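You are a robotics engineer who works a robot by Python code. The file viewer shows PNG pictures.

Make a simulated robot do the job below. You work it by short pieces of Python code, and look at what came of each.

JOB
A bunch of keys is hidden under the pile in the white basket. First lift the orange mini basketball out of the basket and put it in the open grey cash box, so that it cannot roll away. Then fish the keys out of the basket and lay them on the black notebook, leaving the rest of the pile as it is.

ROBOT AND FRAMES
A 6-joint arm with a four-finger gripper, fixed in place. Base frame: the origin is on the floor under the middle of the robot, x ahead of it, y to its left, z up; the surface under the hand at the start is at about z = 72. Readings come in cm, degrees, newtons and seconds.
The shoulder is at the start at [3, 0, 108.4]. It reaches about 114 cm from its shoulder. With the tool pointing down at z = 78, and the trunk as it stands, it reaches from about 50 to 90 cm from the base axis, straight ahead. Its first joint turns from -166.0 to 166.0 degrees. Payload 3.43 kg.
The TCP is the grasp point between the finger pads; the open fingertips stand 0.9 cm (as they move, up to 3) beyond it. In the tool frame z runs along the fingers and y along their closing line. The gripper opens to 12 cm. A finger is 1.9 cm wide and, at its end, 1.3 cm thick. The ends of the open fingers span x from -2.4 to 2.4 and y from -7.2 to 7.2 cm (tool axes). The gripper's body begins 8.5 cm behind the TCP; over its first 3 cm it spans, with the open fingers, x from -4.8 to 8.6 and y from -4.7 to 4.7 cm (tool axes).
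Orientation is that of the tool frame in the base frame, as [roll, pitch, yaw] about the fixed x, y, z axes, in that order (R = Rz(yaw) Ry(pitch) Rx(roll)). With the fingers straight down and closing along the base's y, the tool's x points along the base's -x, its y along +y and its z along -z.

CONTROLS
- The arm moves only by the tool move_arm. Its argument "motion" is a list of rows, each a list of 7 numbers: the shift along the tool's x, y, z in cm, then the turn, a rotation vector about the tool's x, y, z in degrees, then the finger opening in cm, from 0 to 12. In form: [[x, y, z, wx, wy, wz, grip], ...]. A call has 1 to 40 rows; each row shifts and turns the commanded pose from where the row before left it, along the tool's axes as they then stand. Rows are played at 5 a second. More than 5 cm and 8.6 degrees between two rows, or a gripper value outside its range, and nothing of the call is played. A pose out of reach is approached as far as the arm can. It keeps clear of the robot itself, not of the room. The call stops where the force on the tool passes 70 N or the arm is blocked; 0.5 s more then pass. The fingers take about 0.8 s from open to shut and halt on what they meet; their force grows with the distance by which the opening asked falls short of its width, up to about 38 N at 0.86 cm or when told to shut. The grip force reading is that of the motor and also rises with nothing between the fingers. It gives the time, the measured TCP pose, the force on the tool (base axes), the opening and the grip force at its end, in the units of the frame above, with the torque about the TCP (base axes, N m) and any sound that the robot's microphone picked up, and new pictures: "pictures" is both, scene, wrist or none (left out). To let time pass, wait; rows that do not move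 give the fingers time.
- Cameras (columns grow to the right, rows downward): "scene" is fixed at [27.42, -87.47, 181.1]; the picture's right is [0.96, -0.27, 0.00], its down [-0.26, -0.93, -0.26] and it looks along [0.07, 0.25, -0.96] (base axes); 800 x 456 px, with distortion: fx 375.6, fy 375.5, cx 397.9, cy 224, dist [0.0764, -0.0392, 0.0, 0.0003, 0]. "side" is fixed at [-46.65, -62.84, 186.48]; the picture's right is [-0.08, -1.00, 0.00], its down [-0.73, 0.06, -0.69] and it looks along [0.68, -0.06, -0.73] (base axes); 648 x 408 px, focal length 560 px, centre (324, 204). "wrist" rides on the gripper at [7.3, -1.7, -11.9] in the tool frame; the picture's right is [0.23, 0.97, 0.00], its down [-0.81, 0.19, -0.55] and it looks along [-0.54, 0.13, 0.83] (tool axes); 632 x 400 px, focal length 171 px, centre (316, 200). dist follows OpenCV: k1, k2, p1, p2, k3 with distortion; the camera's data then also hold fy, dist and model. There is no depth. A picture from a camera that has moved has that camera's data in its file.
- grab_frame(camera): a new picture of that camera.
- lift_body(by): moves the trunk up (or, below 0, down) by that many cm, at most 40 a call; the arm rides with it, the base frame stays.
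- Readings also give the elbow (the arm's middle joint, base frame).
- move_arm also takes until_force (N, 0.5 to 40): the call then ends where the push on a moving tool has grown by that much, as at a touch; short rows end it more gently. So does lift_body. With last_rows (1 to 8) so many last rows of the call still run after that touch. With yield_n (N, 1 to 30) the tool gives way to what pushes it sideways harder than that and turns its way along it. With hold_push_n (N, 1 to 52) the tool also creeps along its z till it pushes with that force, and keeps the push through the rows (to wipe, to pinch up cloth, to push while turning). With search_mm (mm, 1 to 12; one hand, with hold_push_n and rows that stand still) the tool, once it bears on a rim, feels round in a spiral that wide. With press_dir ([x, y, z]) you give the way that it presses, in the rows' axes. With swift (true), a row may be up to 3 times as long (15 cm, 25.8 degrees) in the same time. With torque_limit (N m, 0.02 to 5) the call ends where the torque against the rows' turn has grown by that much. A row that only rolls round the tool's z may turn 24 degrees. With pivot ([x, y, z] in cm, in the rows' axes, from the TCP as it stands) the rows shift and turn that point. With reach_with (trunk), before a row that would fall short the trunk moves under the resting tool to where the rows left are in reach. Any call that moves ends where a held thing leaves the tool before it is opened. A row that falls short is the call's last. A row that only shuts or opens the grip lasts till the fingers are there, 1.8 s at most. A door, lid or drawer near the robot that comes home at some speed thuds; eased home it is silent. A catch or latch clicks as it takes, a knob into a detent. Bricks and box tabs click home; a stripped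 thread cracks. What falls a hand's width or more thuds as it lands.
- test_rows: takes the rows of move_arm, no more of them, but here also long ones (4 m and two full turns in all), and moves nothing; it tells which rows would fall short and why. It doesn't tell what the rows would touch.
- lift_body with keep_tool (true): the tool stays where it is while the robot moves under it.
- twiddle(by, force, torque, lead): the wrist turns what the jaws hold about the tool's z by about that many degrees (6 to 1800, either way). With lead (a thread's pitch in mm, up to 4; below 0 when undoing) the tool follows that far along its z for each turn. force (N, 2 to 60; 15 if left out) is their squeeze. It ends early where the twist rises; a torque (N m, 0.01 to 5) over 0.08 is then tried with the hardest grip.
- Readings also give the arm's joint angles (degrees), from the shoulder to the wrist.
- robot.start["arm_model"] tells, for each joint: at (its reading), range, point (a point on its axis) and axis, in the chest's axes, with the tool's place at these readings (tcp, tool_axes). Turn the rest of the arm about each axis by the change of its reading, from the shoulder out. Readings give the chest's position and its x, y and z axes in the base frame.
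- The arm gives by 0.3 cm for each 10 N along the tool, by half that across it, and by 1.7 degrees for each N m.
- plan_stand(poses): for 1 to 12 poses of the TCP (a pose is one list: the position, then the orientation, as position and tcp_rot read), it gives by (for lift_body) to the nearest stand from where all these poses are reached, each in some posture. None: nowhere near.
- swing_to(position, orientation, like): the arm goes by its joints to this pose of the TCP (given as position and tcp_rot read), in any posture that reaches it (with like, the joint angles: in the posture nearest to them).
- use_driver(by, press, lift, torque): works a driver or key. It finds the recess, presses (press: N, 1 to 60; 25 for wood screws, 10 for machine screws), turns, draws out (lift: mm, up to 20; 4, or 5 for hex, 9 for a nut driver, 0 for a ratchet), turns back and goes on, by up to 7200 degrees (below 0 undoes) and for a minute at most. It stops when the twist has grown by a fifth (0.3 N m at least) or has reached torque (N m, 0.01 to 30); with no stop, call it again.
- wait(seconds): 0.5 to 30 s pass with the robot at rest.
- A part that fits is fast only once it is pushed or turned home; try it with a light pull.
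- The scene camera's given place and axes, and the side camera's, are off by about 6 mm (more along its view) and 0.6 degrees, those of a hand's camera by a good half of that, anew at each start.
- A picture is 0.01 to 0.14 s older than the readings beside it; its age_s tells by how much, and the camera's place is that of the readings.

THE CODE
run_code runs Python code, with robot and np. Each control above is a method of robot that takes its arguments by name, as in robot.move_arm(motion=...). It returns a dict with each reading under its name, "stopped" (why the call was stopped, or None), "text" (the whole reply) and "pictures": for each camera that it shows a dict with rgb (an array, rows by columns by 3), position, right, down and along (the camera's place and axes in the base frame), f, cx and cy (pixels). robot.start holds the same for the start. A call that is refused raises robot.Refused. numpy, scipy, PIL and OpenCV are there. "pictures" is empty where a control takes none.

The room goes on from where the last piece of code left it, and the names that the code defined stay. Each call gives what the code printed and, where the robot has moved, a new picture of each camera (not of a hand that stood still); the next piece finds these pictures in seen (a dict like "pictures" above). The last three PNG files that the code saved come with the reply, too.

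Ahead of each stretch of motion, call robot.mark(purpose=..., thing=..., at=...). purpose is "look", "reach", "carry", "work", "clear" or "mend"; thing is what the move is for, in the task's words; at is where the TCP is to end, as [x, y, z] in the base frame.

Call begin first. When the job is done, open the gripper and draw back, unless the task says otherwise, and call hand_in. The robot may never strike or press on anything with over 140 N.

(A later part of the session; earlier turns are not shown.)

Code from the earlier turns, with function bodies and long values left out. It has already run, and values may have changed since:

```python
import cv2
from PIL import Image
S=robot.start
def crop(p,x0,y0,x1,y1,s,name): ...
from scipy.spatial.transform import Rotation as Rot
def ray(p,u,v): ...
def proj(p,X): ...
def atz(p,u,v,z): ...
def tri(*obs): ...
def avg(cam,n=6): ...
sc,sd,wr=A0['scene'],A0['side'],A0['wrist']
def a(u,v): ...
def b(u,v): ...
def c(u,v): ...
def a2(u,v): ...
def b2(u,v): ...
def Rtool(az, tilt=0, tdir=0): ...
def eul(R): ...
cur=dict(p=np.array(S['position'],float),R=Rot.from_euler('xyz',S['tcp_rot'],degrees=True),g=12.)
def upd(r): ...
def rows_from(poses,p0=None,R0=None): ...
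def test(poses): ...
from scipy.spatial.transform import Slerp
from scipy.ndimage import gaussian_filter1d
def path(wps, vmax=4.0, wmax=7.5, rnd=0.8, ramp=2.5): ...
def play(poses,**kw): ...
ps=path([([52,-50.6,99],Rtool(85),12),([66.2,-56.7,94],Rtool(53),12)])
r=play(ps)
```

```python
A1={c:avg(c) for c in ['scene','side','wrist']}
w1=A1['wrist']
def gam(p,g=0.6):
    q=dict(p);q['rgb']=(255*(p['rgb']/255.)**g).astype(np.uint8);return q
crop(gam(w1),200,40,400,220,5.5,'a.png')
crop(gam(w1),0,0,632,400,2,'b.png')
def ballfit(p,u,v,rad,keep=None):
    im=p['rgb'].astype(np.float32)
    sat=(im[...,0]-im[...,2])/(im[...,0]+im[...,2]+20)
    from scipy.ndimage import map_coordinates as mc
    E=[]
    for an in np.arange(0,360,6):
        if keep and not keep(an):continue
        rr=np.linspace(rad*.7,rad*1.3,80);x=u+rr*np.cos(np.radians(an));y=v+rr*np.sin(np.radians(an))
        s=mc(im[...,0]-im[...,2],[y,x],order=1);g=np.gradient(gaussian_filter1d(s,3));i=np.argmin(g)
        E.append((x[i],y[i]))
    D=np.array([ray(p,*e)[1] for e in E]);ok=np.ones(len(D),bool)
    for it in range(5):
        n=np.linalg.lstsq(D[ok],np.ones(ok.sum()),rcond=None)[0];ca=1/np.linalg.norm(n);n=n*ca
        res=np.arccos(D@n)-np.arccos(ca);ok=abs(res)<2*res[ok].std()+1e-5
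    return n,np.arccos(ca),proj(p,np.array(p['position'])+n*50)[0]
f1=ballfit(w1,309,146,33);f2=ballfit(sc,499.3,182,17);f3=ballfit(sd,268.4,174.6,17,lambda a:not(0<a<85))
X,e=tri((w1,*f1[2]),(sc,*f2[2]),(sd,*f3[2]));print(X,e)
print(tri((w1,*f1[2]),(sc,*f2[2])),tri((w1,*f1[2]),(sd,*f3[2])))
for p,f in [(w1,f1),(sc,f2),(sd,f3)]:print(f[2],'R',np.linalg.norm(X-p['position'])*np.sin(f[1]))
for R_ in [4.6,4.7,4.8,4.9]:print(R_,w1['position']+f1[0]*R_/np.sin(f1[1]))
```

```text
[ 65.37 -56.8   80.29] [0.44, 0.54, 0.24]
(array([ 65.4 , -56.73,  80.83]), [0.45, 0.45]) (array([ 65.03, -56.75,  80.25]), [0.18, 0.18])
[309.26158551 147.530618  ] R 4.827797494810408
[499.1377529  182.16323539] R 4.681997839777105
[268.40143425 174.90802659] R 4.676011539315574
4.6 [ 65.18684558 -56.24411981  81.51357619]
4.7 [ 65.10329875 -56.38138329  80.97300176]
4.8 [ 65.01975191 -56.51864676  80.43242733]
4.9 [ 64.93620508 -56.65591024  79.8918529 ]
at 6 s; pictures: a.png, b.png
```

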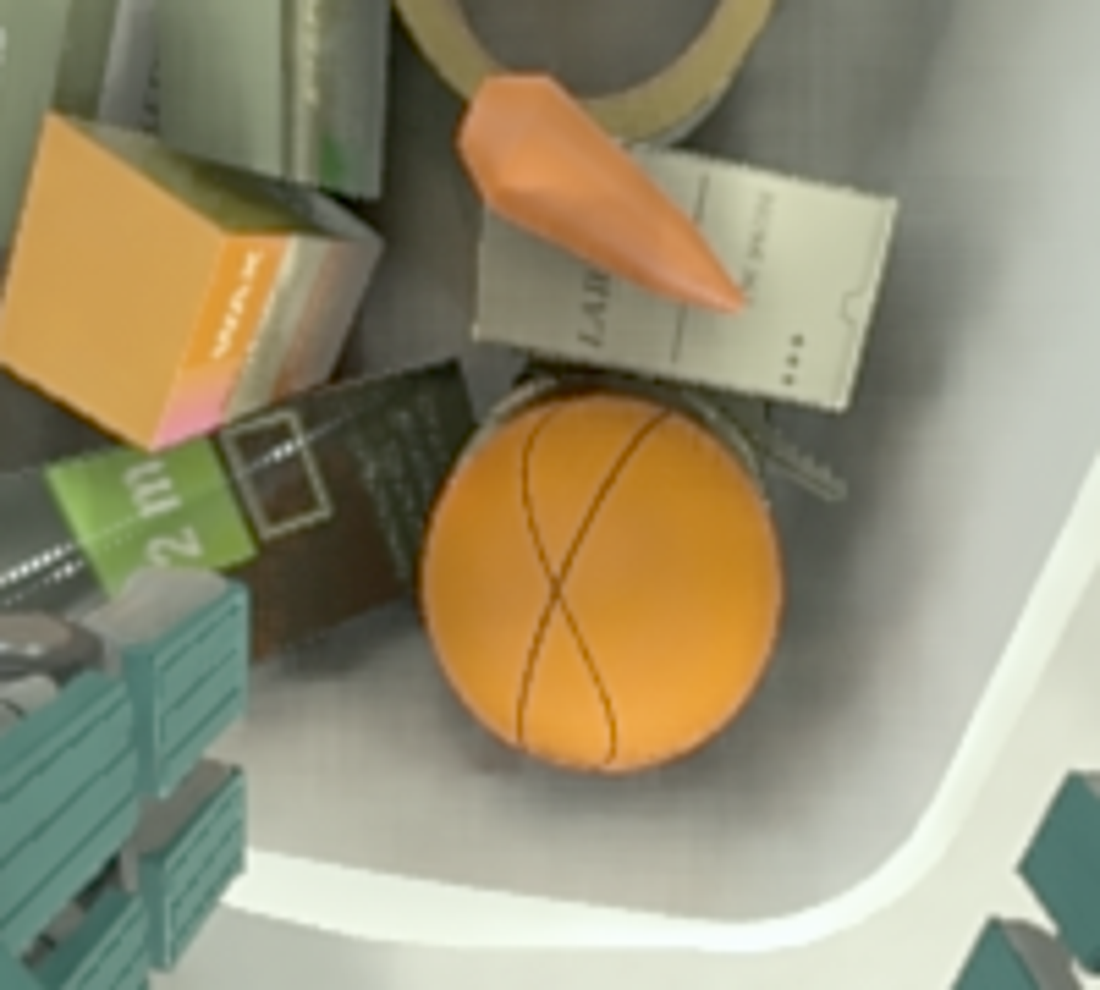

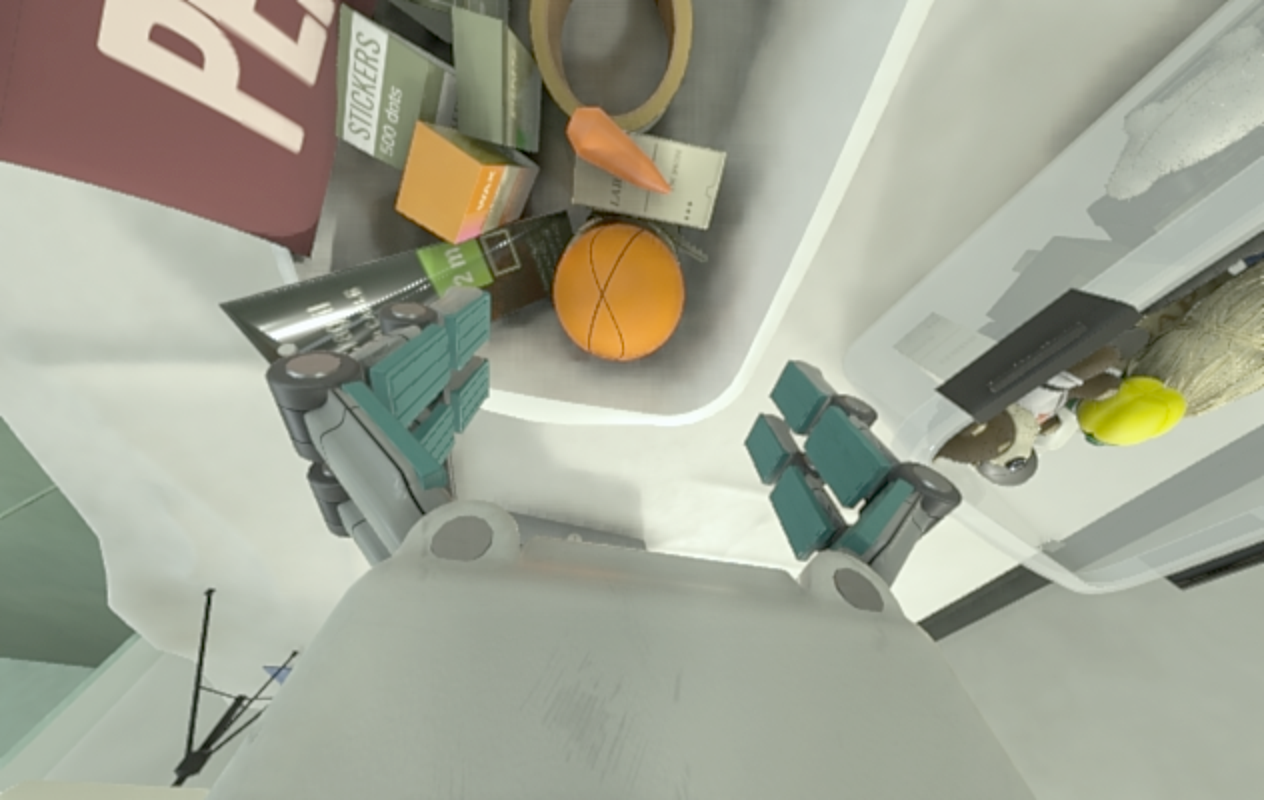

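```python
def d(u,v):return (w1,200+u/5.5-.5,40+v/5.5-.5)
def e(u,v):return (w1,u/2-.5,v/2-.5)
B=np.array([65.1,-56.65,80.4]);U=np.array([.602,.799,0]);V=np.array([.799,-.602,0])
def uv(X):X=np.array(X);return np.array([(X-B)@U,(X-B)@V,X[2]]).round(1)
def show(n,*o):
    X,er=tri(*o);print(n,X,er,'uv',uv(X));return X
show('wax1',d(50,113),a(320,422),b(360,438));show('wax2',d(225,235),a(372,462),b(420,408));show('wax3',d(153,448),b(473,470),a(328,525))
T1=show('dark top',e(220,303),a(125,485),b(397,535))
G1=show('green1',d(48,465),a(230,548));G2=show('green2',d(218,437),a(275,577));G3=show('green3',d(256,555),a(283,632))
for z in [72,73,74]:print('dark bottom',uv(atz(*d(458,360),z)), 'key tip',uv(atz(*d(843,497),z)),uv(atz(*a(607,698),z)))
show('keytip',d(843,497),a(607,698))
show('lab1',d(897,200),a(630,530),b(545,292));show('lab2',d(846,410),a(615,607));show('lab3',d(474,340),a(427,557),b(510,432))
for px in [(250,850),(500,895),(750,922),(850,890),(920,820),(1000,640),(1090,465)]:print('rim in',uv(atz(*d(*px),85)))
```

```text
wax1 [ 60.73 -44.22  85.06] [0.53, 0.55, 0.47] uv [  7.3 -11.   85.1]
wax2 [ 62.42 -46.8   84.98] [0.48, 0.55, 0.39] uv [ 6.3 -8.1 85. ]
wax3 [ 58.99 -49.19  84.84] [0.69, 0.72, 1.05] uv [ 2.3 -9.4 84.8]
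dark top [ 49.69 -47.03  90.25] [0.5, 0.63, 0.53] uv [ -1.6 -18.1  90.2]
green1 [ 55.6  -48.4   83.75] [0.35, 0.35] uv [  0.9 -12.6  83.8]
green2 [ 58.08 -49.29  80.7 ] [0.29, 0.29] uv [  1.7 -10.   80.7]
green3 [ 57.41 -52.1   80.99] [0.4, 0.4] uv [-1.  -8.9 81. ]
dark bottom [ 3.8 -6.  72. ] key tip [ 2.7  7.4 72. ] [ 5.4  8.3 72. ]
dark bottom [ 3.9 -5.8 73. ] key tip [ 2.8  7.2 73. ] [ 5.   8.1 73. ]
dark bottom [ 4.  -5.7 74. ] key tip [ 3.  7. 74.] [ 4.5  7.9 74. ]
keytip [ 72.69 -58.19  76.13] [0.53, 0.53] uv [ 3.3  7.  76.1]
lab1 [ 75.23 -51.58  79.71] [0.47, 0.4, 0.3] uv [10.1  5.  79.7]
lab2 [ 72.87 -55.11  80.34] [0.48, 0.48] uv [ 5.9  5.3 80.3]
lab3 [ 65.11 -50.23  80.41] [0.57, 0.53, 0.25] uv [ 5.1 -3.9 80.4]
rim in [-7.4 -8.  85. ]
rim in [-7.3 -1.4 85. ]
rim in [-6.6  5.6 85. ]
rim in [-5.  8. 85.]
rim in [-2.5  9.  85. ]
rim in [ 2.5  8.9 85. ]
rim in [ 6.4  9.1 85. ]
at 6 s; pictures: none, as the robot has not moved
```

```python
G=B+V*0.1;G[2]=81.0
robot.mark(purpose='reach',thing='orange mini basketball',at=G.round(1).tolist())
r=play(path([([G[0],G[1],86],Rtool(53),11.2)],vmax=2.5,ramp=1.5),pictures='wrist')
w2=r['pictures']['wrist']
c0=proj(w2,B)[0];rad=171*np.tan(np.arcsin(4.78/np.linalg.norm(B-w2['position'])))
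f4=ballfit(w2,*c0,rad)
# solve radius and centre from the two wrist views
k1=f1[0]/np.sin(f1[1]);k2=f4[0]/np.sin(f4[1]);dp=w2['position']-w1['position']
Rb=dp@(k1-k2)/((k1-k2)@(k1-k2));C=w2['position']+k2*Rb
print(Rb,C,w1['position']+k1*Rb,uv(C))
crop(gam(w2),150,20,480,300,3.5,'a.png')
```

```text
time_s: 7.7
position: [64.98, -56.77, 86.17]
tcp_rot: [-179.7, -0.1, 53.4]
contact_force: [0.7, 0.2, -0.3]
wrist_torque: [0.01, 0.0, -0.02]
gripper_width: 11.15
gripper_force: 0.0
joint angles: [42.4, 62.4, 0.0, 106.3, 0.0, 90.0, 84.3]
elbow: [30.18, -24.91, 121.67]
joints allow a turn about the tool's z of: [80.0, -250.0]
trunk travel left (down, up): [-1.0, 53.0]
chest position: [0.33, -0.26, 102.29]
chest axes: [[1.0, 0.0, -0.0034], [0.0, 1.0, 0.0023], [0.0034, -0.0023, 1.0]]
4.785870421555909 [ 65.04989099 -56.67702383  80.50230631] [ 65.03155673 -56.49925201  80.50880822] [-0.1 -0.  80.5]
at 8 s; pictures: scene, wrist, side, a.png
```

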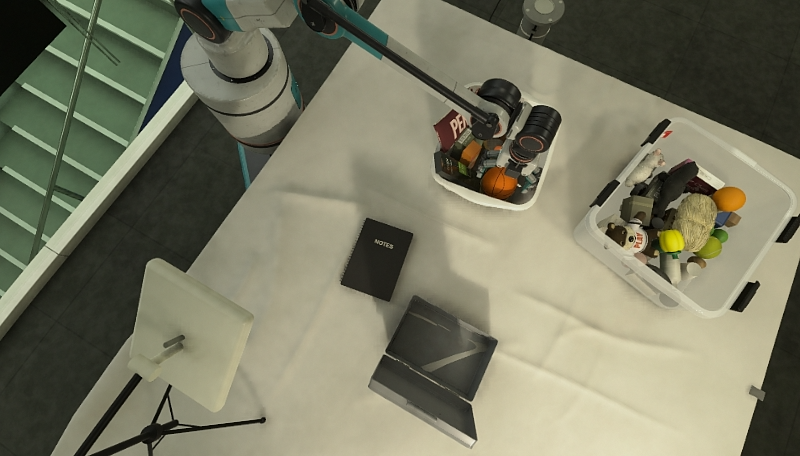

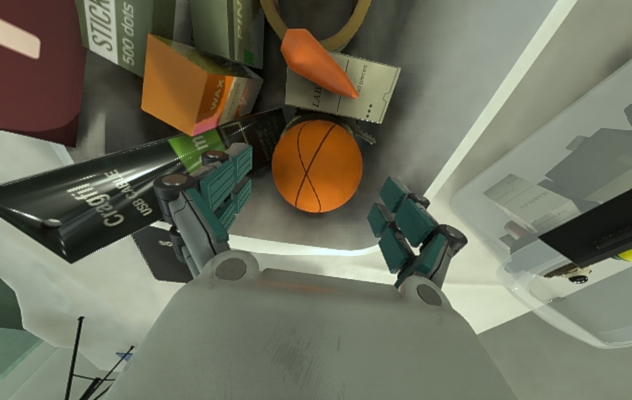

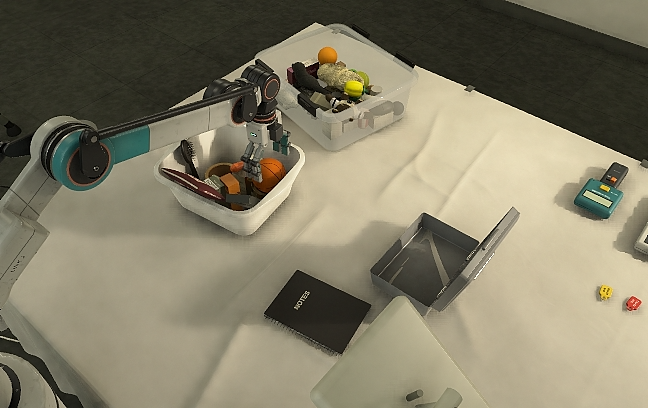

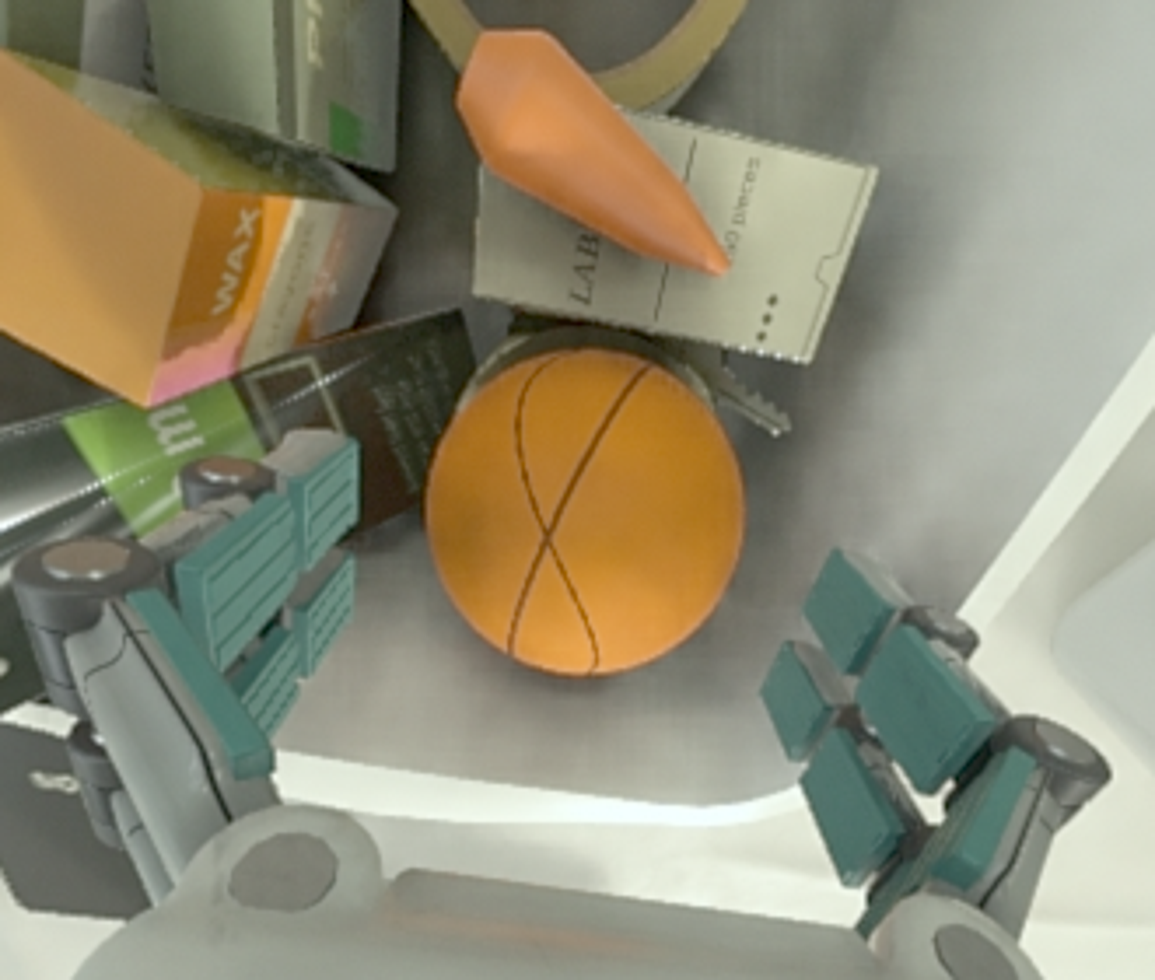

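```python
w2=avg('wrist')
G=np.array([65.12,-56.68,80.7])
r=play(path([(G,Rtool(53),11.2)],vmax=0.5,ramp=1),until_force=5)
if r['stopped'] is None:
    r=robot.move_arm(motion=[[0]*6+[10.2],[0]*6+[9.4],[0]*6+[8.7],[0]*6+[8.7]]);upd(r);cur['g']=8.7;print(r['text'])
```

```text
time_s: 10.5
position: [65.44, -56.67, 80.63]
tcp_rot: [179.8, 0.2, 52.9]
contact_force: [-0.6, 0.3, 1.0]
wrist_torque: [0.01, -0.04, 0.06]
gripper_width: 11.15
gripper_force: 0.0
joint angles: [42.2, 66.0, 0.0, 111.4, -0.1, 89.6, 84.9]
elbow: [31.13, -25.48, 119.56]
joints allow a turn about the tool's z of: [80.0, -250.0]
trunk travel left (down, up): [-1.0, 53.0]
chest position: [0.32, -0.23, 102.29]
chest axes: [[1.0, 0.0, -0.0034], [0.0, 1.0, 0.0021], [0.0034, -0.0021, 1.0]]
time_s: 12.1
position: [65.46, -56.71, 80.62]
tcp_rot: [-179.9, 0.1, 53.0]
contact_force: [-0.6, -0.1, 1.0]
mean force: [0.06, -0.06, 0.7]
wrist_torque: [-0.05, -0.01, 0.0]
gripper_width: 9.3
gripper_force: 17.6
joint angles: [42.2, 66.2, 0.0, 111.1, -0.2, 89.8, 84.9]
elbow: [31.4, -25.5, 119.26]
joints allow a turn about the tool's z of: [80.0, -250.0]
trunk travel left (down, up): [-1.0, 53.0]
chest position: [0.32, -0.25, 102.29]
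chest axes: [[1.0, 0.0, -0.0034], [0.0, 1.0, 0.0022], [0.0034, -0.0022, 1.0]]
at 12 s; pictures: scene, wrist, side
```

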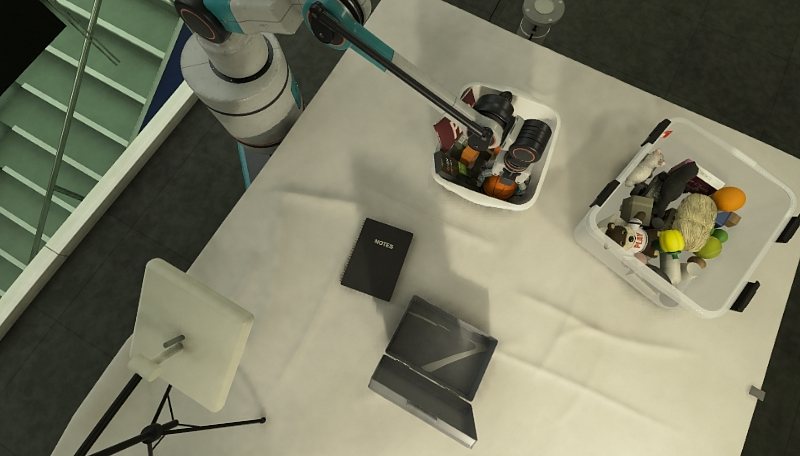

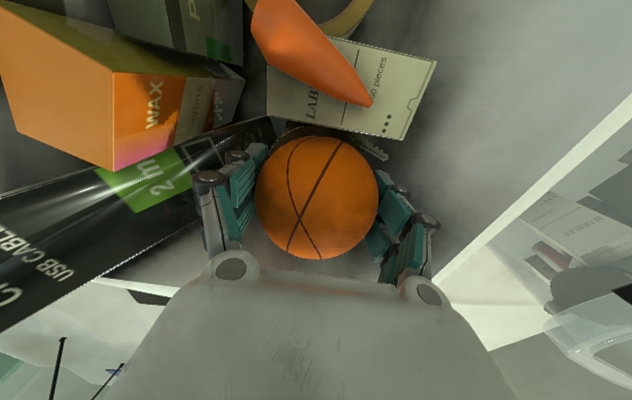

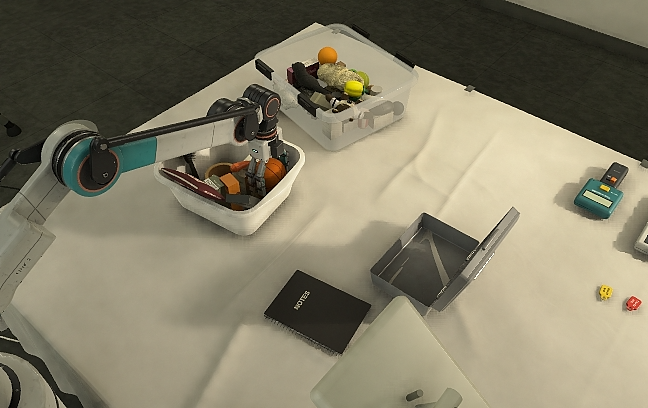

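```python
w3=avg('wrist')
Rb_=Rtool(95,25,-70);D=np.array([35.2,-92.0,76.5])
ps=path([([65.4,-56.7,94],Rtool(53),8.7),([51,-74,93],Rtool(75,13,-60),8.7),([D[0]+.3,D[1]+.8,87],Rb_,8.7),([D[0],D[1],80],Rb_,8.7)],vmax=3.2,rnd=0.7)
t=test(ps+[([D[0],D[1],75.5],Rb_,8.7)]);print(len(ps),t)
print(np.array([p[0] for p in ps]).round(1))
if t.startswith('every'):
    robot.mark(purpose='carry',thing='orange mini basketball',at=D.tolist())
    r=play(ps)
```

```text
24 every row is in reach
[[ 65.5 -56.7  81.2]
 [ 65.4 -56.7  83.1]
 [ 65.4 -56.7  86.2]
 [ 65.4 -56.7  89.3]
 [ 65.2 -56.9  92.1]
 [ 64.2 -58.1  93.6]
 [ 62.5 -60.2  93.8]
 [ 60.5 -62.6  93.7]
 [ 58.5 -65.   93.5]
 [ 56.5 -67.3  93.4]
 [ 54.6 -69.7  93.2]
 [ 52.6 -72.1  93.1]
 [ 50.6 -74.4  92.7]
 [ 48.6 -76.7  92.1]
 [ 46.6 -78.9  91.3]
 [ 44.6 -81.1  90.5]
 [ 42.6 -83.4  89.7]
 [ 40.6 -85.6  89. ]
 [ 38.6 -87.8  88.2]
 [ 36.7 -89.8  87.2]
 [ 35.6 -91.2  85.3]
 [ 35.3 -91.7  82.4]
 [ 35.2 -91.9  80.6]
 [ 35.2 -92.   80. ]]
time_s: 17.5
position: [34.83, -91.93, 80.08]
tcp_rot: [172.8, 24.4, 93.1]
contact_force: [-0.1, -0.8, -0.4]
wrist_torque: [0.02, -0.02, -0.04]
gripper_width: 9.3
gripper_force: 17.6
joint angles: [71.0, 73.4, 0.0, 107.9, 0.5, 64.4, 14.3]
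elbow: [15.93, -37.43, 114.18]
joints allow a turn about the tool's z of: [150.0, -180.0]
trunk travel left (down, up): [-1.0, 53.0]
chest position: [0.16, -0.34, 102.22]
chest axes: [[1.0, -0.0001, -0.0018], [0.0001, 1.0, 0.0037], [0.0018, -0.0037, 1.0]]
at 17 s; pictures: scene, wrist, side
```

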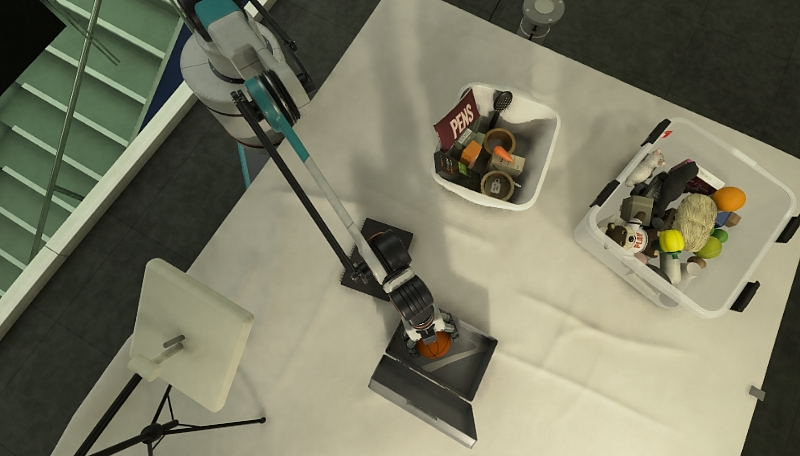

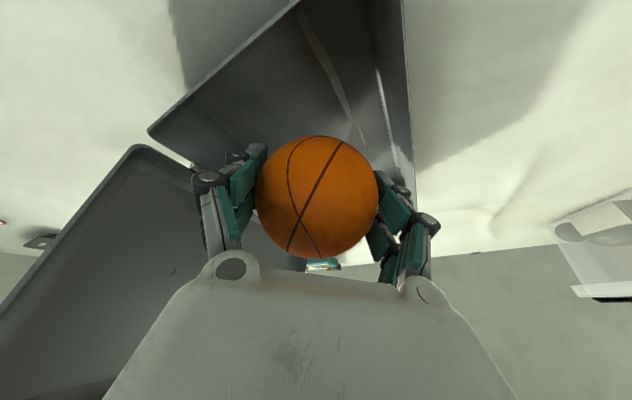

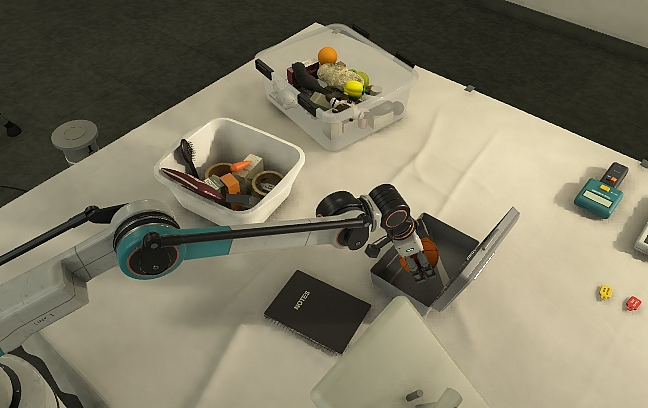

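```python
A2={c:avg(c,8) for c in ['scene','side','wrist']}
w=A2['wrist']
b1=np.array([33.95,-80.5,0]);L=np.array([.722,-.692,0]);M=np.array([-.692,-.722,0])
def lm(X):return np.array([(X-b1)@L,(X-b1)@M,X[2]]).round(1)
for px in [(404,2),(409,100),(413,170),(148,130),(190,158),(298,2)]:print(px,lm(atz(w,*px,76.7)))
for az,dd in [(95,[34.4,-92.4,76.3]),(85,[34.4,-92.4,76.3])]:
  R=Rtool(az,25,-70)
  print(az,[lm(np.array(dd)+R.apply([x,y,z])).tolist() for x in(-2.4,2.4) for y in(-6.8,6.8) for z in (1.6,-1.5)])
crop(gam(A2['scene'],.7),465,150,535,210,14,'a.png')
crop(gam(A2['side'],.7),230,145,300,215,14,'b.png')
```

```text
(404, 2) [ 1.5 -0.4 76.7]
(409, 100) [ 6.2 -0.4 76.7]
(413, 170) [13.8 -0.3 76.7]
(148, 130) [-0.6 16.5 76.7]
(190, 158) [ 2.5 16.7 76.7]
(298, 2) [-0.6  3.6 76.7]
95 [[6.4, 15.3, 75.1], [5.3, 14.7, 77.9], [15.1, 4.9, 76.6], [13.9, 4.3, 79.4], [3.2, 12.3, 73.1], [2.0, 11.7, 75.9], [11.9, 1.9, 74.6], [10.7, 1.3, 77.4]]
85 [[5.4, 14.7, 74.6], [4.3, 14.2, 77.4], [15.5, 6.0, 77.0], [14.4, 5.4, 79.8], [2.8, 11.2, 72.7], [1.6, 10.6, 75.5], [12.9, 2.4, 75.1], [11.7, 1.8, 78.0]]
at 17 s; pictures: a.png, b.png
```

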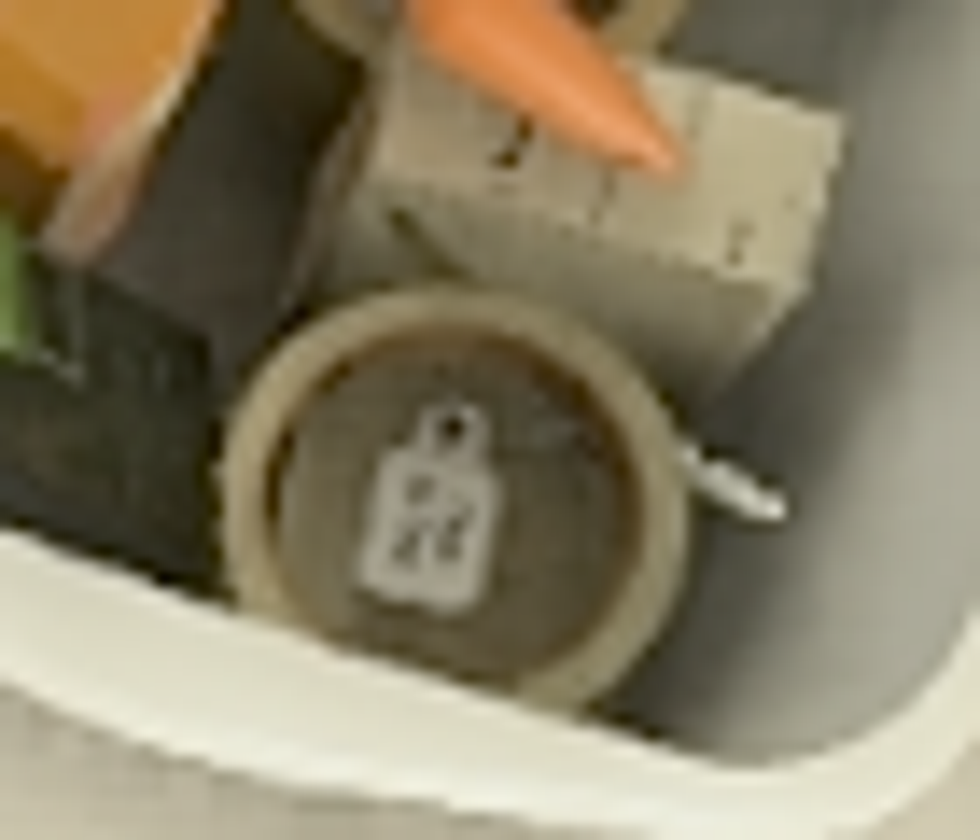

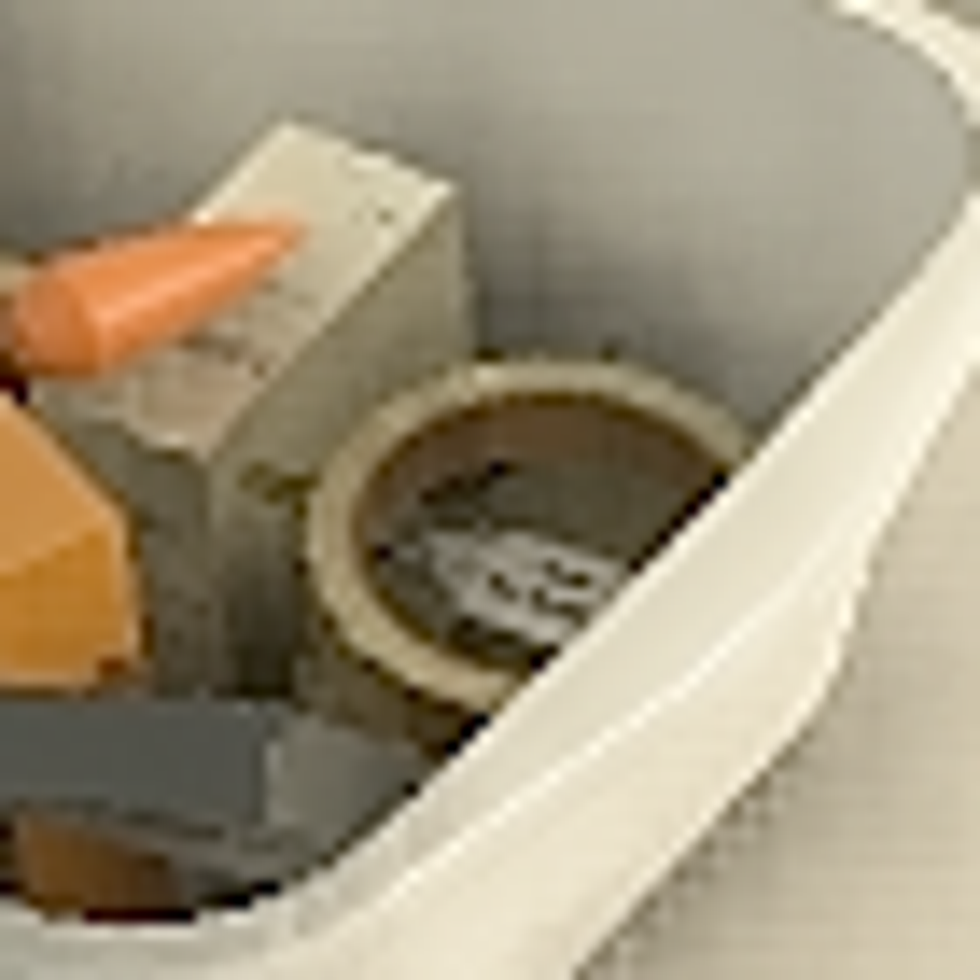

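```python
Rb_=Rtool(92,25,-70)
ps=path([([34.6,-92.2,77.8],Rb_,8.7),([34.6,-92.2,75.0],Rb_,8.7)],vmax=0.35,ramp=1)
print(test(ps))
robot.mark(purpose='carry',thing='orange mini basketball',at=[34.6,-92.2,76.3])
r=play(ps,until_force=3)
```

```text
every row is in reach
time_s: 20.4
position: [34.75, -92.05, 76.79]
tcp_rot: [171.8, 23.6, 90.2]
contact_force: [0.1, -1.6, 1.0]
wrist_torque: [-0.02, 0.01, -0.01]
gripper_width: 9.3
gripper_force: 17.6
joint angles: [71.2, 76.7, 0.0, 109.3, 0.6, 64.8, 16.7]
elbow: [15.95, -38.28, 111.95]
joints allow a turn about the tool's z of: [150.0, -190.0]
trunk travel left (down, up): [-1.1, 52.9]
chest position: [0.15, -0.33, 102.22]
chest axes: [[1.0, 0.0, -0.0018], [0.0, 1.0, 0.0036], [0.0018, -0.0036, 1.0]]
stopped in row 12: the force on the tool changed by as much as was asked; the commanded pose now lies on the row's line, as far along as the tool got
at 20 s; pictures: scene, wrist, side
```

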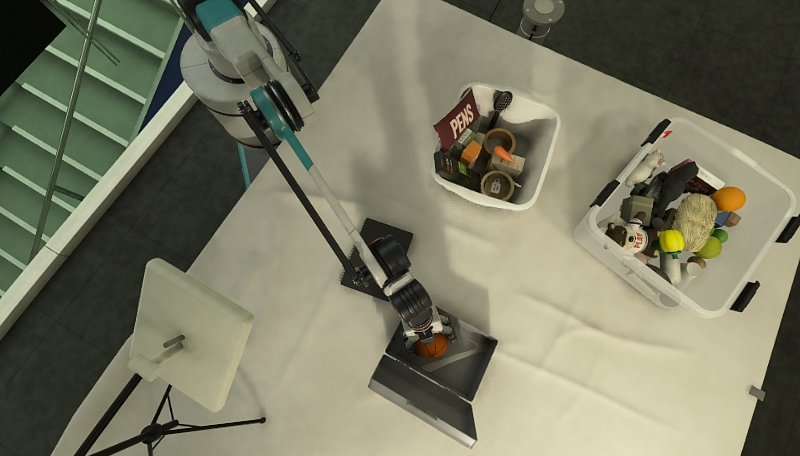

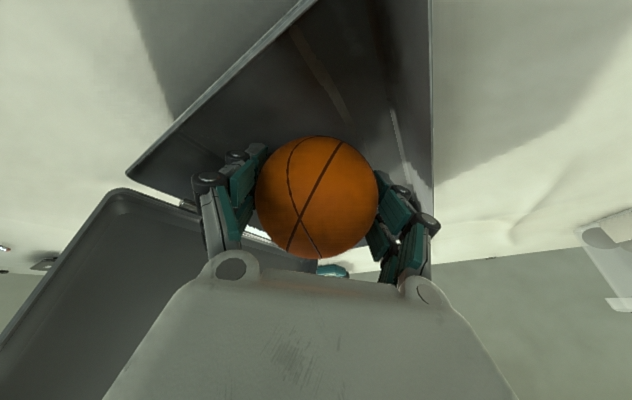

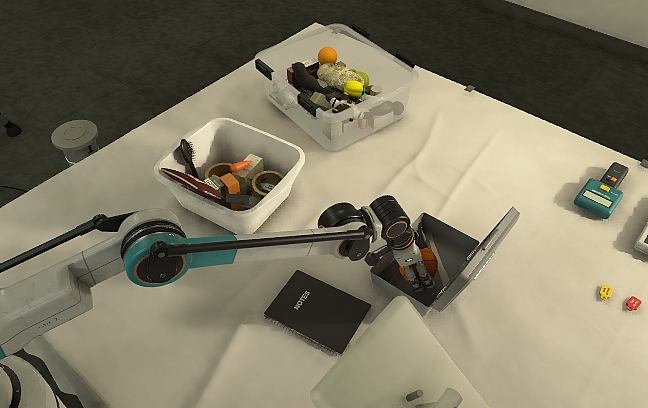

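```python
s2,d2=A2['scene'],A2['side']
def a3(u,v):return (s2,465+u/14-.5,150+v/14-.5)
def b3(u,v):return (d2,230+u/14-.5,145+v/14-.5)
# offset of the fixed cameras against the wrist camera's ball centre
Bc=np.array([65.05,-56.62,80.5])
oS=proj(sc,Bc)[0]-f2[2];oD=proj(sd,Bc)[0]-f3[2];print(oS,oD)
def a3(u,v):return (s2,465+u/14-.5+oS[0],150+v/14-.5+oS[1])
def b3(u,v):return (d2,230+u/14-.5+oD[0],145+v/14-.5+oD[1])
show('tag',a3(432,525),b3(545,588));show('roll',a3(455,510),b3(545,535));show('hole',a3(455,428),b3(410,550))
for z in (73,74):
    Q=[atz(*a3(*p),z) for p in [(385,450),(500,472),(475,615),(358,588),(455,428),(785,512),(685,452)]]
    print(z,[uv(q).tolist() for q in Q]);print(np.array(Q).round(1))
print([uv(atz(*a3(*p),77.6)).tolist() for p in [(222,510),(268,510),(642,520),(690,520),(450,283),(450,325)]])
```

```text
[-3.05307895 -0.27180355] [-1.153715   -0.43654705]
tag [ 65.22 -56.32  75.87] [0.03, 0.03] uv [ 0.3 -0.1 75.9]
roll [ 65.35 -56.47  77.19] [0.08, 0.08] uv [ 0.3  0.1 77.2]
hole [ 66.72 -53.91  75.45] [0.37, 0.37] uv [ 3.2 -0.4 75.4]
73 [[2.9, -1.3, 73.0], [3.3, 1.2, 73.0], [-0.0, 1.7, 73.0], [-0.4, -0.8, 73.0], [3.9, -0.0, 73.0], [4.6, 7.2, 73.0], [5.2, 4.8, 73.0]]
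[[ 65.8 -53.6  73. ]
 [ 68.1 -54.7  73. ]
 [ 66.4 -57.7  73. ]
 [ 64.2 -56.4  73. ]
 [ 67.5 -53.5  73. ]
 [ 73.6 -57.3  73. ]
 [ 72.1 -55.4  73. ]]
74 [[2.4, -1.4, 74.0], [2.8, 1.1, 74.0], [-0.5, 1.6, 74.0], [-0.8, -0.9, 74.0], [3.5, -0.1, 74.0], [4.2, 7.0, 74.0], [4.7, 4.6, 74.0]]
[[ 65.5 -53.9  74. ]
 [ 67.7 -55.   74. ]
 [ 66.1 -58.   74. ]
 [ 63.9 -56.7  74. ]
 [ 67.1 -53.8  74. ]
 [ 73.2 -57.6  74. ]
 [ 71.6 -55.7  74. ]]
[[-1.7, -4.4, 77.6], [-1.4, -3.6, 77.6], [1.2, 3.7, 77.6], [1.6, 4.6, 77.6], [4.8, -1.6, 77.6], [3.9, -1.3, 77.6]]
at 20 s; pictures: none, as the robot has not moved
```

```python
robot.mark(purpose='clear',thing='orange mini basketball',at=[34.5,-88.5,86])
p0=cur['p'].copy();R0=cur['R']
op=[(p0,R0,g) for g in (9.4,10.0,10.6,11.0,11.0)]
cur['g']=11.0
up=p0-R0.apply([0,0,1])*5+np.array([0,0,5.])
r=play(op+path([(up,R0,11.0)],vmax=2.5,ramp=1.5))
H=[65.2,-56.4,89]
ps=path([([51,-73,93],Rtool(76,10,-60),7),([64,-58,92.5],Rtool(62),3.6),(H,Rtool(61),3.6)],vmax=3.6,rnd=.7)
t=test(ps);print(t)
robot.mark(purpose='reach',thing='bunch of keys',at=H)
r=play(ps)
```

```text
time_s: 23.4
position: [34.0, -89.94, 86.36]
tcp_rot: [172.0, 23.4, 90.3]
contact_force: [-0.1, 0.0, 0.2]
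wrist_torque: [-0.02, 0.02, 0.0]
gripper_width: 10.94
gripper_force: 0.1
joint angles: [71.1, 65.5, 0.0, 106.3, 0.5, 65.2, 16.8]
elbow: [15.12, -35.76, 119.5]
joints allow a turn about the tool's z of: [150.0, -190.0]
trunk travel left (down, up): [-1.1, 52.9]
chest position: [0.15, -0.31, 102.22]
chest axes: [[1.0, 0.0, -0.0017], [0.0, 1.0, 0.0034], [0.0017, -0.0034, 1.0]]
every row is in reach
time_s: 27.3
position: [65.1, -56.44, 88.94]
tcp_rot: [179.9, 0.2, 60.9]
contact_force: [-0.3, 0.1, 0.0]
wrist_torque: [0.04, -0.02, -0.02]
gripper_width: 3.59
gripper_force: 0.0
joint angles: [42.3, 60.5, 0.0, 104.0, -0.2, 89.6, 76.8]
elbow: [29.97, -24.54, 122.98]
joints allow a turn about the tool's z of: [90.0, -240.0]
trunk travel left (down, up): [-1.1, 52.9]
chest position: [0.38, -0.24, 102.31]
chest axes: [[1.0, 0.0, -0.0034], [0.0, 1.0, 0.0022], [0.0034, -0.0022, 1.0]]
at 27 s; pictures: scene, wrist, side
```

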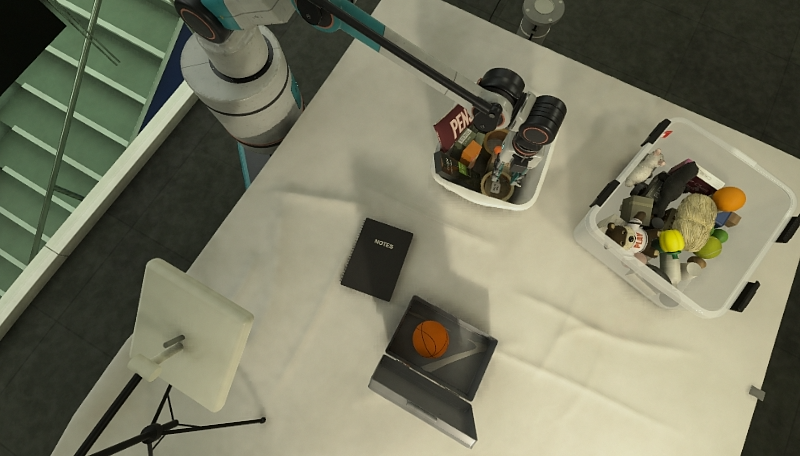

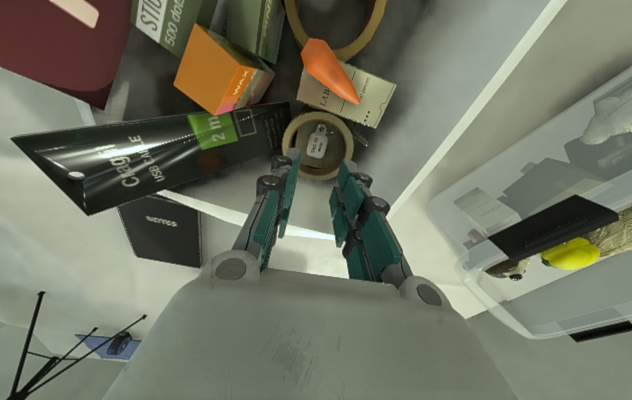

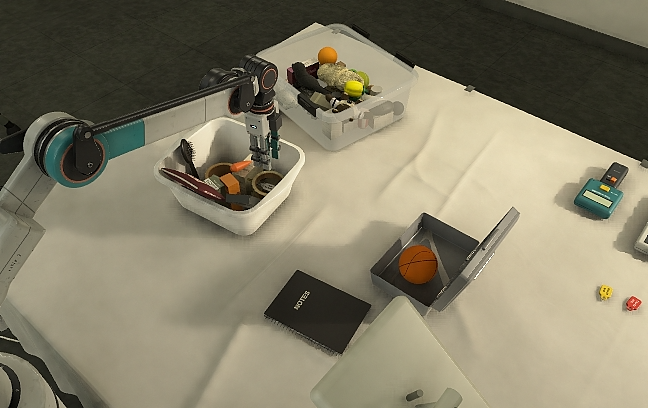

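```python
def avgf(cam,n=12):
    fr=[robot.grab_frame(camera=cam)['pictures'][cam] for i in range(n)]
    p=dict(fr[-1]);p['f32']=np.mean([f['rgb'] for f in fr],0).astype(np.float32);p['rgb']=p['f32'].round().astype(np.uint8);return p
def zoom(p,x0,y0,x1,y1,s,name,lo=0,hi=160,g=.8):
    im=p.get('f32',p['rgb']).astype(np.float32)[y0:y1,x0:x1]
    im=cv2.resize(im,None,fx=s,fy=s,interpolation=cv2.INTER_CUBIC)
    Image.fromarray((255*np.clip((im-lo)/(hi-lo),0,1)**g).astype(np.uint8)).save(name)
A3={c:avgf(c,16) for c in ['scene','side','wrist']}
w4=A3['wrist']
zoom(w4,270,95,380,195,10,'a.png')
zoom(A3['side'],240,155,296,205,18,'b.png')
zoom(w3,260,100,400,190,8,'c.png',hi=130)
```

```text
at 27 s; pictures: a.png, b.png, c.png
```

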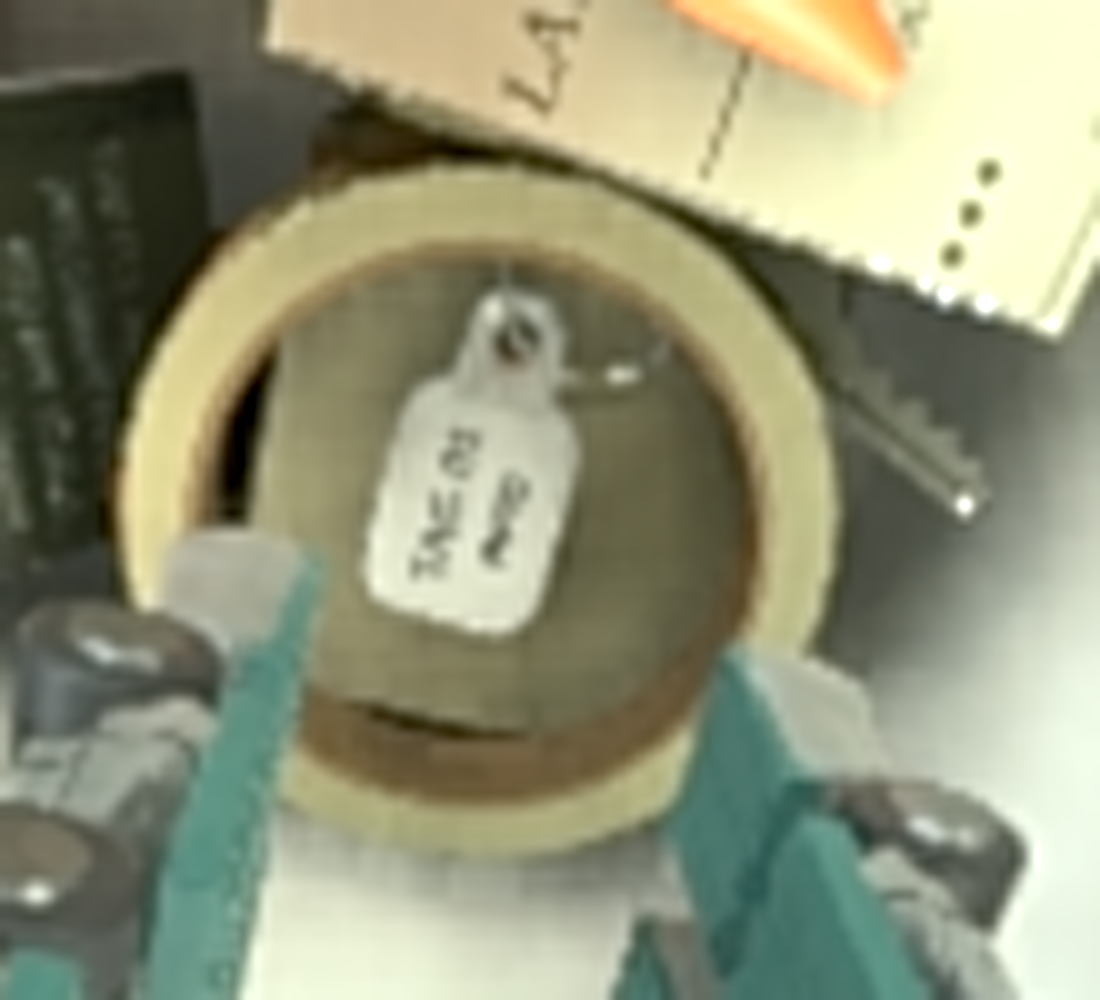

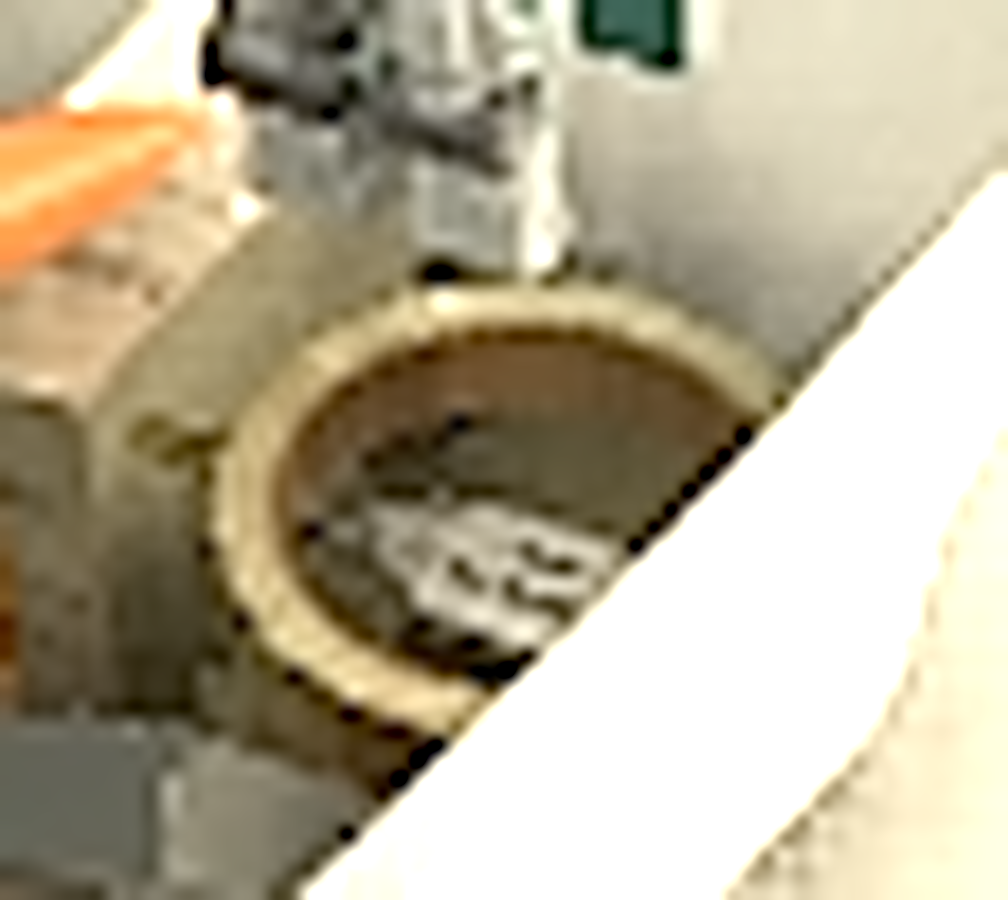

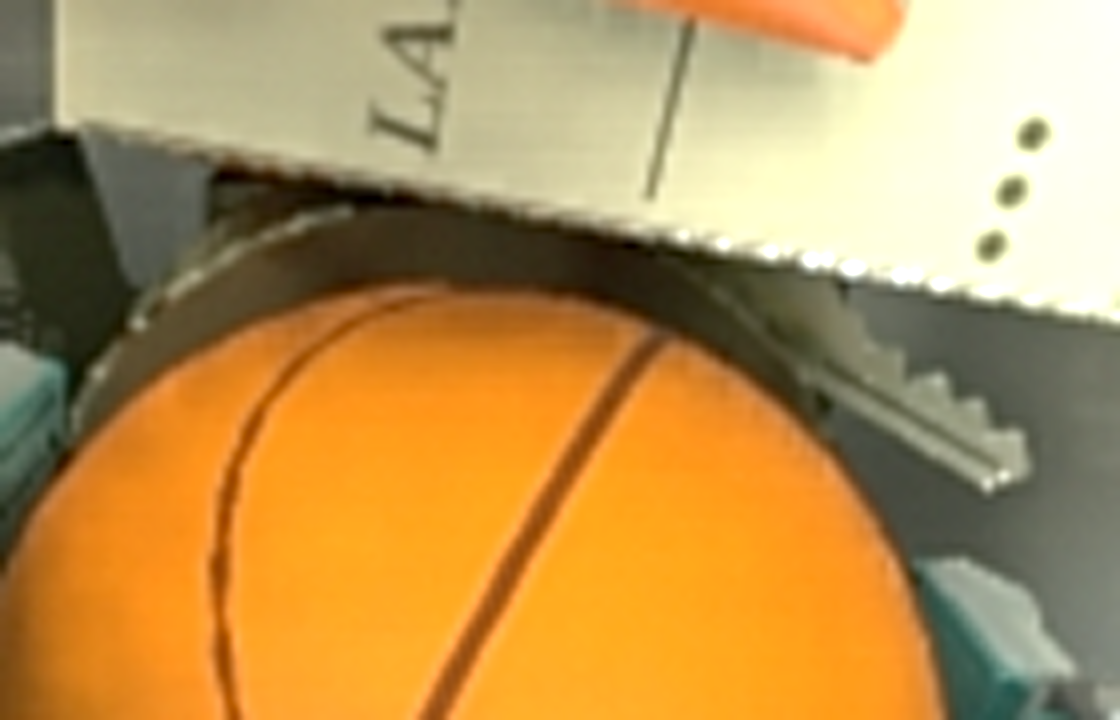

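```python
from scipy.optimize import least_squares
from scipy.ndimage import map_coordinates as mc
def z4(u,v):return (w4,270+u/10-.5,95+v/10-.5)
def z3(u,v):return (w3,260+u/8-.5,100+v/8-.5)
def z2(u,v):return (w2,150+u/3.5-.5,20+v/3.5-.5)
def b4(u,v):return (A3['side'],240+u/18-.5+oD[0],155+v/18-.5+oD[1])
show('keytip wr',z4(975,508),z3(1012,483),z2(785,433),d(843,497))
show('keytip all',z4(975,508),z3(1012,483),z2(785,433),a3(785,512))
show('hole',z4(513,340),a3(455,428));show('tagc',z4(472,505),a3(432,525),b4(510,575))
show('tag BL',z4(360,595),a3(358,588));show('tag BR',z4(520,642),a3(475,615))
show('dark corner',z4(318,120),z3(212,172),z2(515,312))
def fitc(obs,z0,r0):
    def res(q):
        n=np.array([q[4],q[5],1.]);n/=np.linalg.norm(n);out=[]
        for o in obs:
            O,D=ray(*o);X=O+D*((q[:3]-O)@n)/(D@n);out.append(np.linalg.norm(X-q[:3])-q[3])
        return np.r_[out,q[4]*.5,q[5]*.5]
    s=least_squares(res,[65.2,-56.5,z0,r0,0,0]);print(s.x.round(2),uv(s.x[:3]),np.abs(s.fun).max().round(2));return s.x
inner=[z4(*p) for p in [(500,240),(330,290),(215,410),(187,500),(400,793),(480,805),(620,770),(745,620),(765,510),(730,380),(640,285)]]+[b4(*p) for p in [(275,500),(330,400),(520,325),(680,365),(330,625),(450,682)]]+[a3(*p) for p in [(268,510),(642,520),(450,325),(590,380),(320,380),(585,650)]]
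RI=fitc(inner,77.5,3.8)
bot=[z4(*p) for p in [(310,680),(400,715),(520,735),(620,700),(700,620),(745,520)]]+[b4(*p) for p in [(400,440),(500,412),(600,415),(700,450)]]
fitc(bot,75.5,3.8)
for z in (75.2,75.6,76):
    Q=np.array([atz(*z4(*p),z) for p in [(395,425),(365,560),(578,460),(535,605),(440,625),(513,340),(485,385)]])
    print(z,Q.round(2).tolist())
    ax=(Q[0]+Q[2]-Q[1]-Q[3]);ax/=np.linalg.norm(ax);n=np.array([ax[1],-ax[0],0])
    print('az',np.degrees(np.arctan2(ax[1],ax[0])),np.degrees(np.arctan2(*(Q[5]-Q[4])[1::-1])),'w',(Q[2]+Q[3]-Q[0]-Q[1])@n/2,'c',Q[:4].mean(0),'len',np.linalg.norm(Q[6]-Q[4]))
zoom(w4,220,130,420,290,5.5,'a.png',hi=220)
zoom(A3['side'],235,100,300,180,12,'b.png',hi=255,g=1)
```

```text
keytip wr [ 71.98 -57.59  77.56] [0.11, 0.05, 0.06, 0.13] uv [ 3.4  6.1 77.6]
keytip all [ 72.24 -58.17  76.25] [0.07, 0.13, 0.08, 0.03] uv [ 3.1  6.6 76.2]
hole [ 66.45 -54.31  75.66] [0.04, 0.04] uv [ 2.7 -0.3 75.7]
tagc [ 65.27 -56.24  75.83] [0.02, 0.1, 0.12] uv [ 0.4 -0.1 75.8]
tag BL [ 63.31 -57.17  75.62] [0.04, 0.04] uv [-1.5 -1.1 75.6]
tag BR [ 65.43 -58.47  75.77] [0.02, 0.02] uv [-1.3  1.4 75.8]
dark corner [ 64.75 -51.09  74.9 ] [0.15, 0.19, 0.21] uv [ 4.2 -3.6 74.9]
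[ 6.531e+01 -5.651e+01  7.730e+01  3.950e+00 -1.000e-02 -6.000e-02] [ 0.2  0.1 77.3] 0.09
[ 6.553e+01 -5.596e+01  7.553e+01  3.910e+00  4.000e-02  1.100e-01] [ 0.8 -0.1 75.5] 0.13
75.2 [[64.47, -55.03, 75.2], [63.45, -56.78, 75.2], [66.89, -56.23, 75.2], [65.74, -58.16, 75.2], [64.26, -58.06, 75.2], [66.4, -54.38, 75.2], [65.86, -54.85, 75.2]]
az 59.58225285067871 59.77287808965165 w 2.6835265077160964 c [ 65.13795554 -56.55018847  75.2       ] len 3.589078956300386
75.6 [[64.51, -54.94, 75.6], [63.51, -56.67, 75.6], [66.89, -56.12, 75.6], [65.76, -58.02, 75.6], [64.3, -57.93, 75.6], [66.41, -54.3, 75.6], [65.88, -54.77, 75.6]]
az 59.58225285067872 59.772878089651634 w 2.6415472115453413 c [ 65.16911775 -56.43661493  75.6       ] len 3.5329338025060877
76 [[64.55, -54.85, 76.0], [63.57, -56.55, 76.0], [66.9, -56.01, 76.0], [65.79, -57.88, 76.0], [64.35, -57.79, 76.0], [66.43, -54.22, 76.0], [65.9, -54.68, 76.0]]
az 59.58225285067877 59.77287808965175 w 2.5995679153745774 c [ 65.20027996 -56.32304139  76.        ] len 3.476788648711789
at 27 s; pictures: a.png, b.png
```

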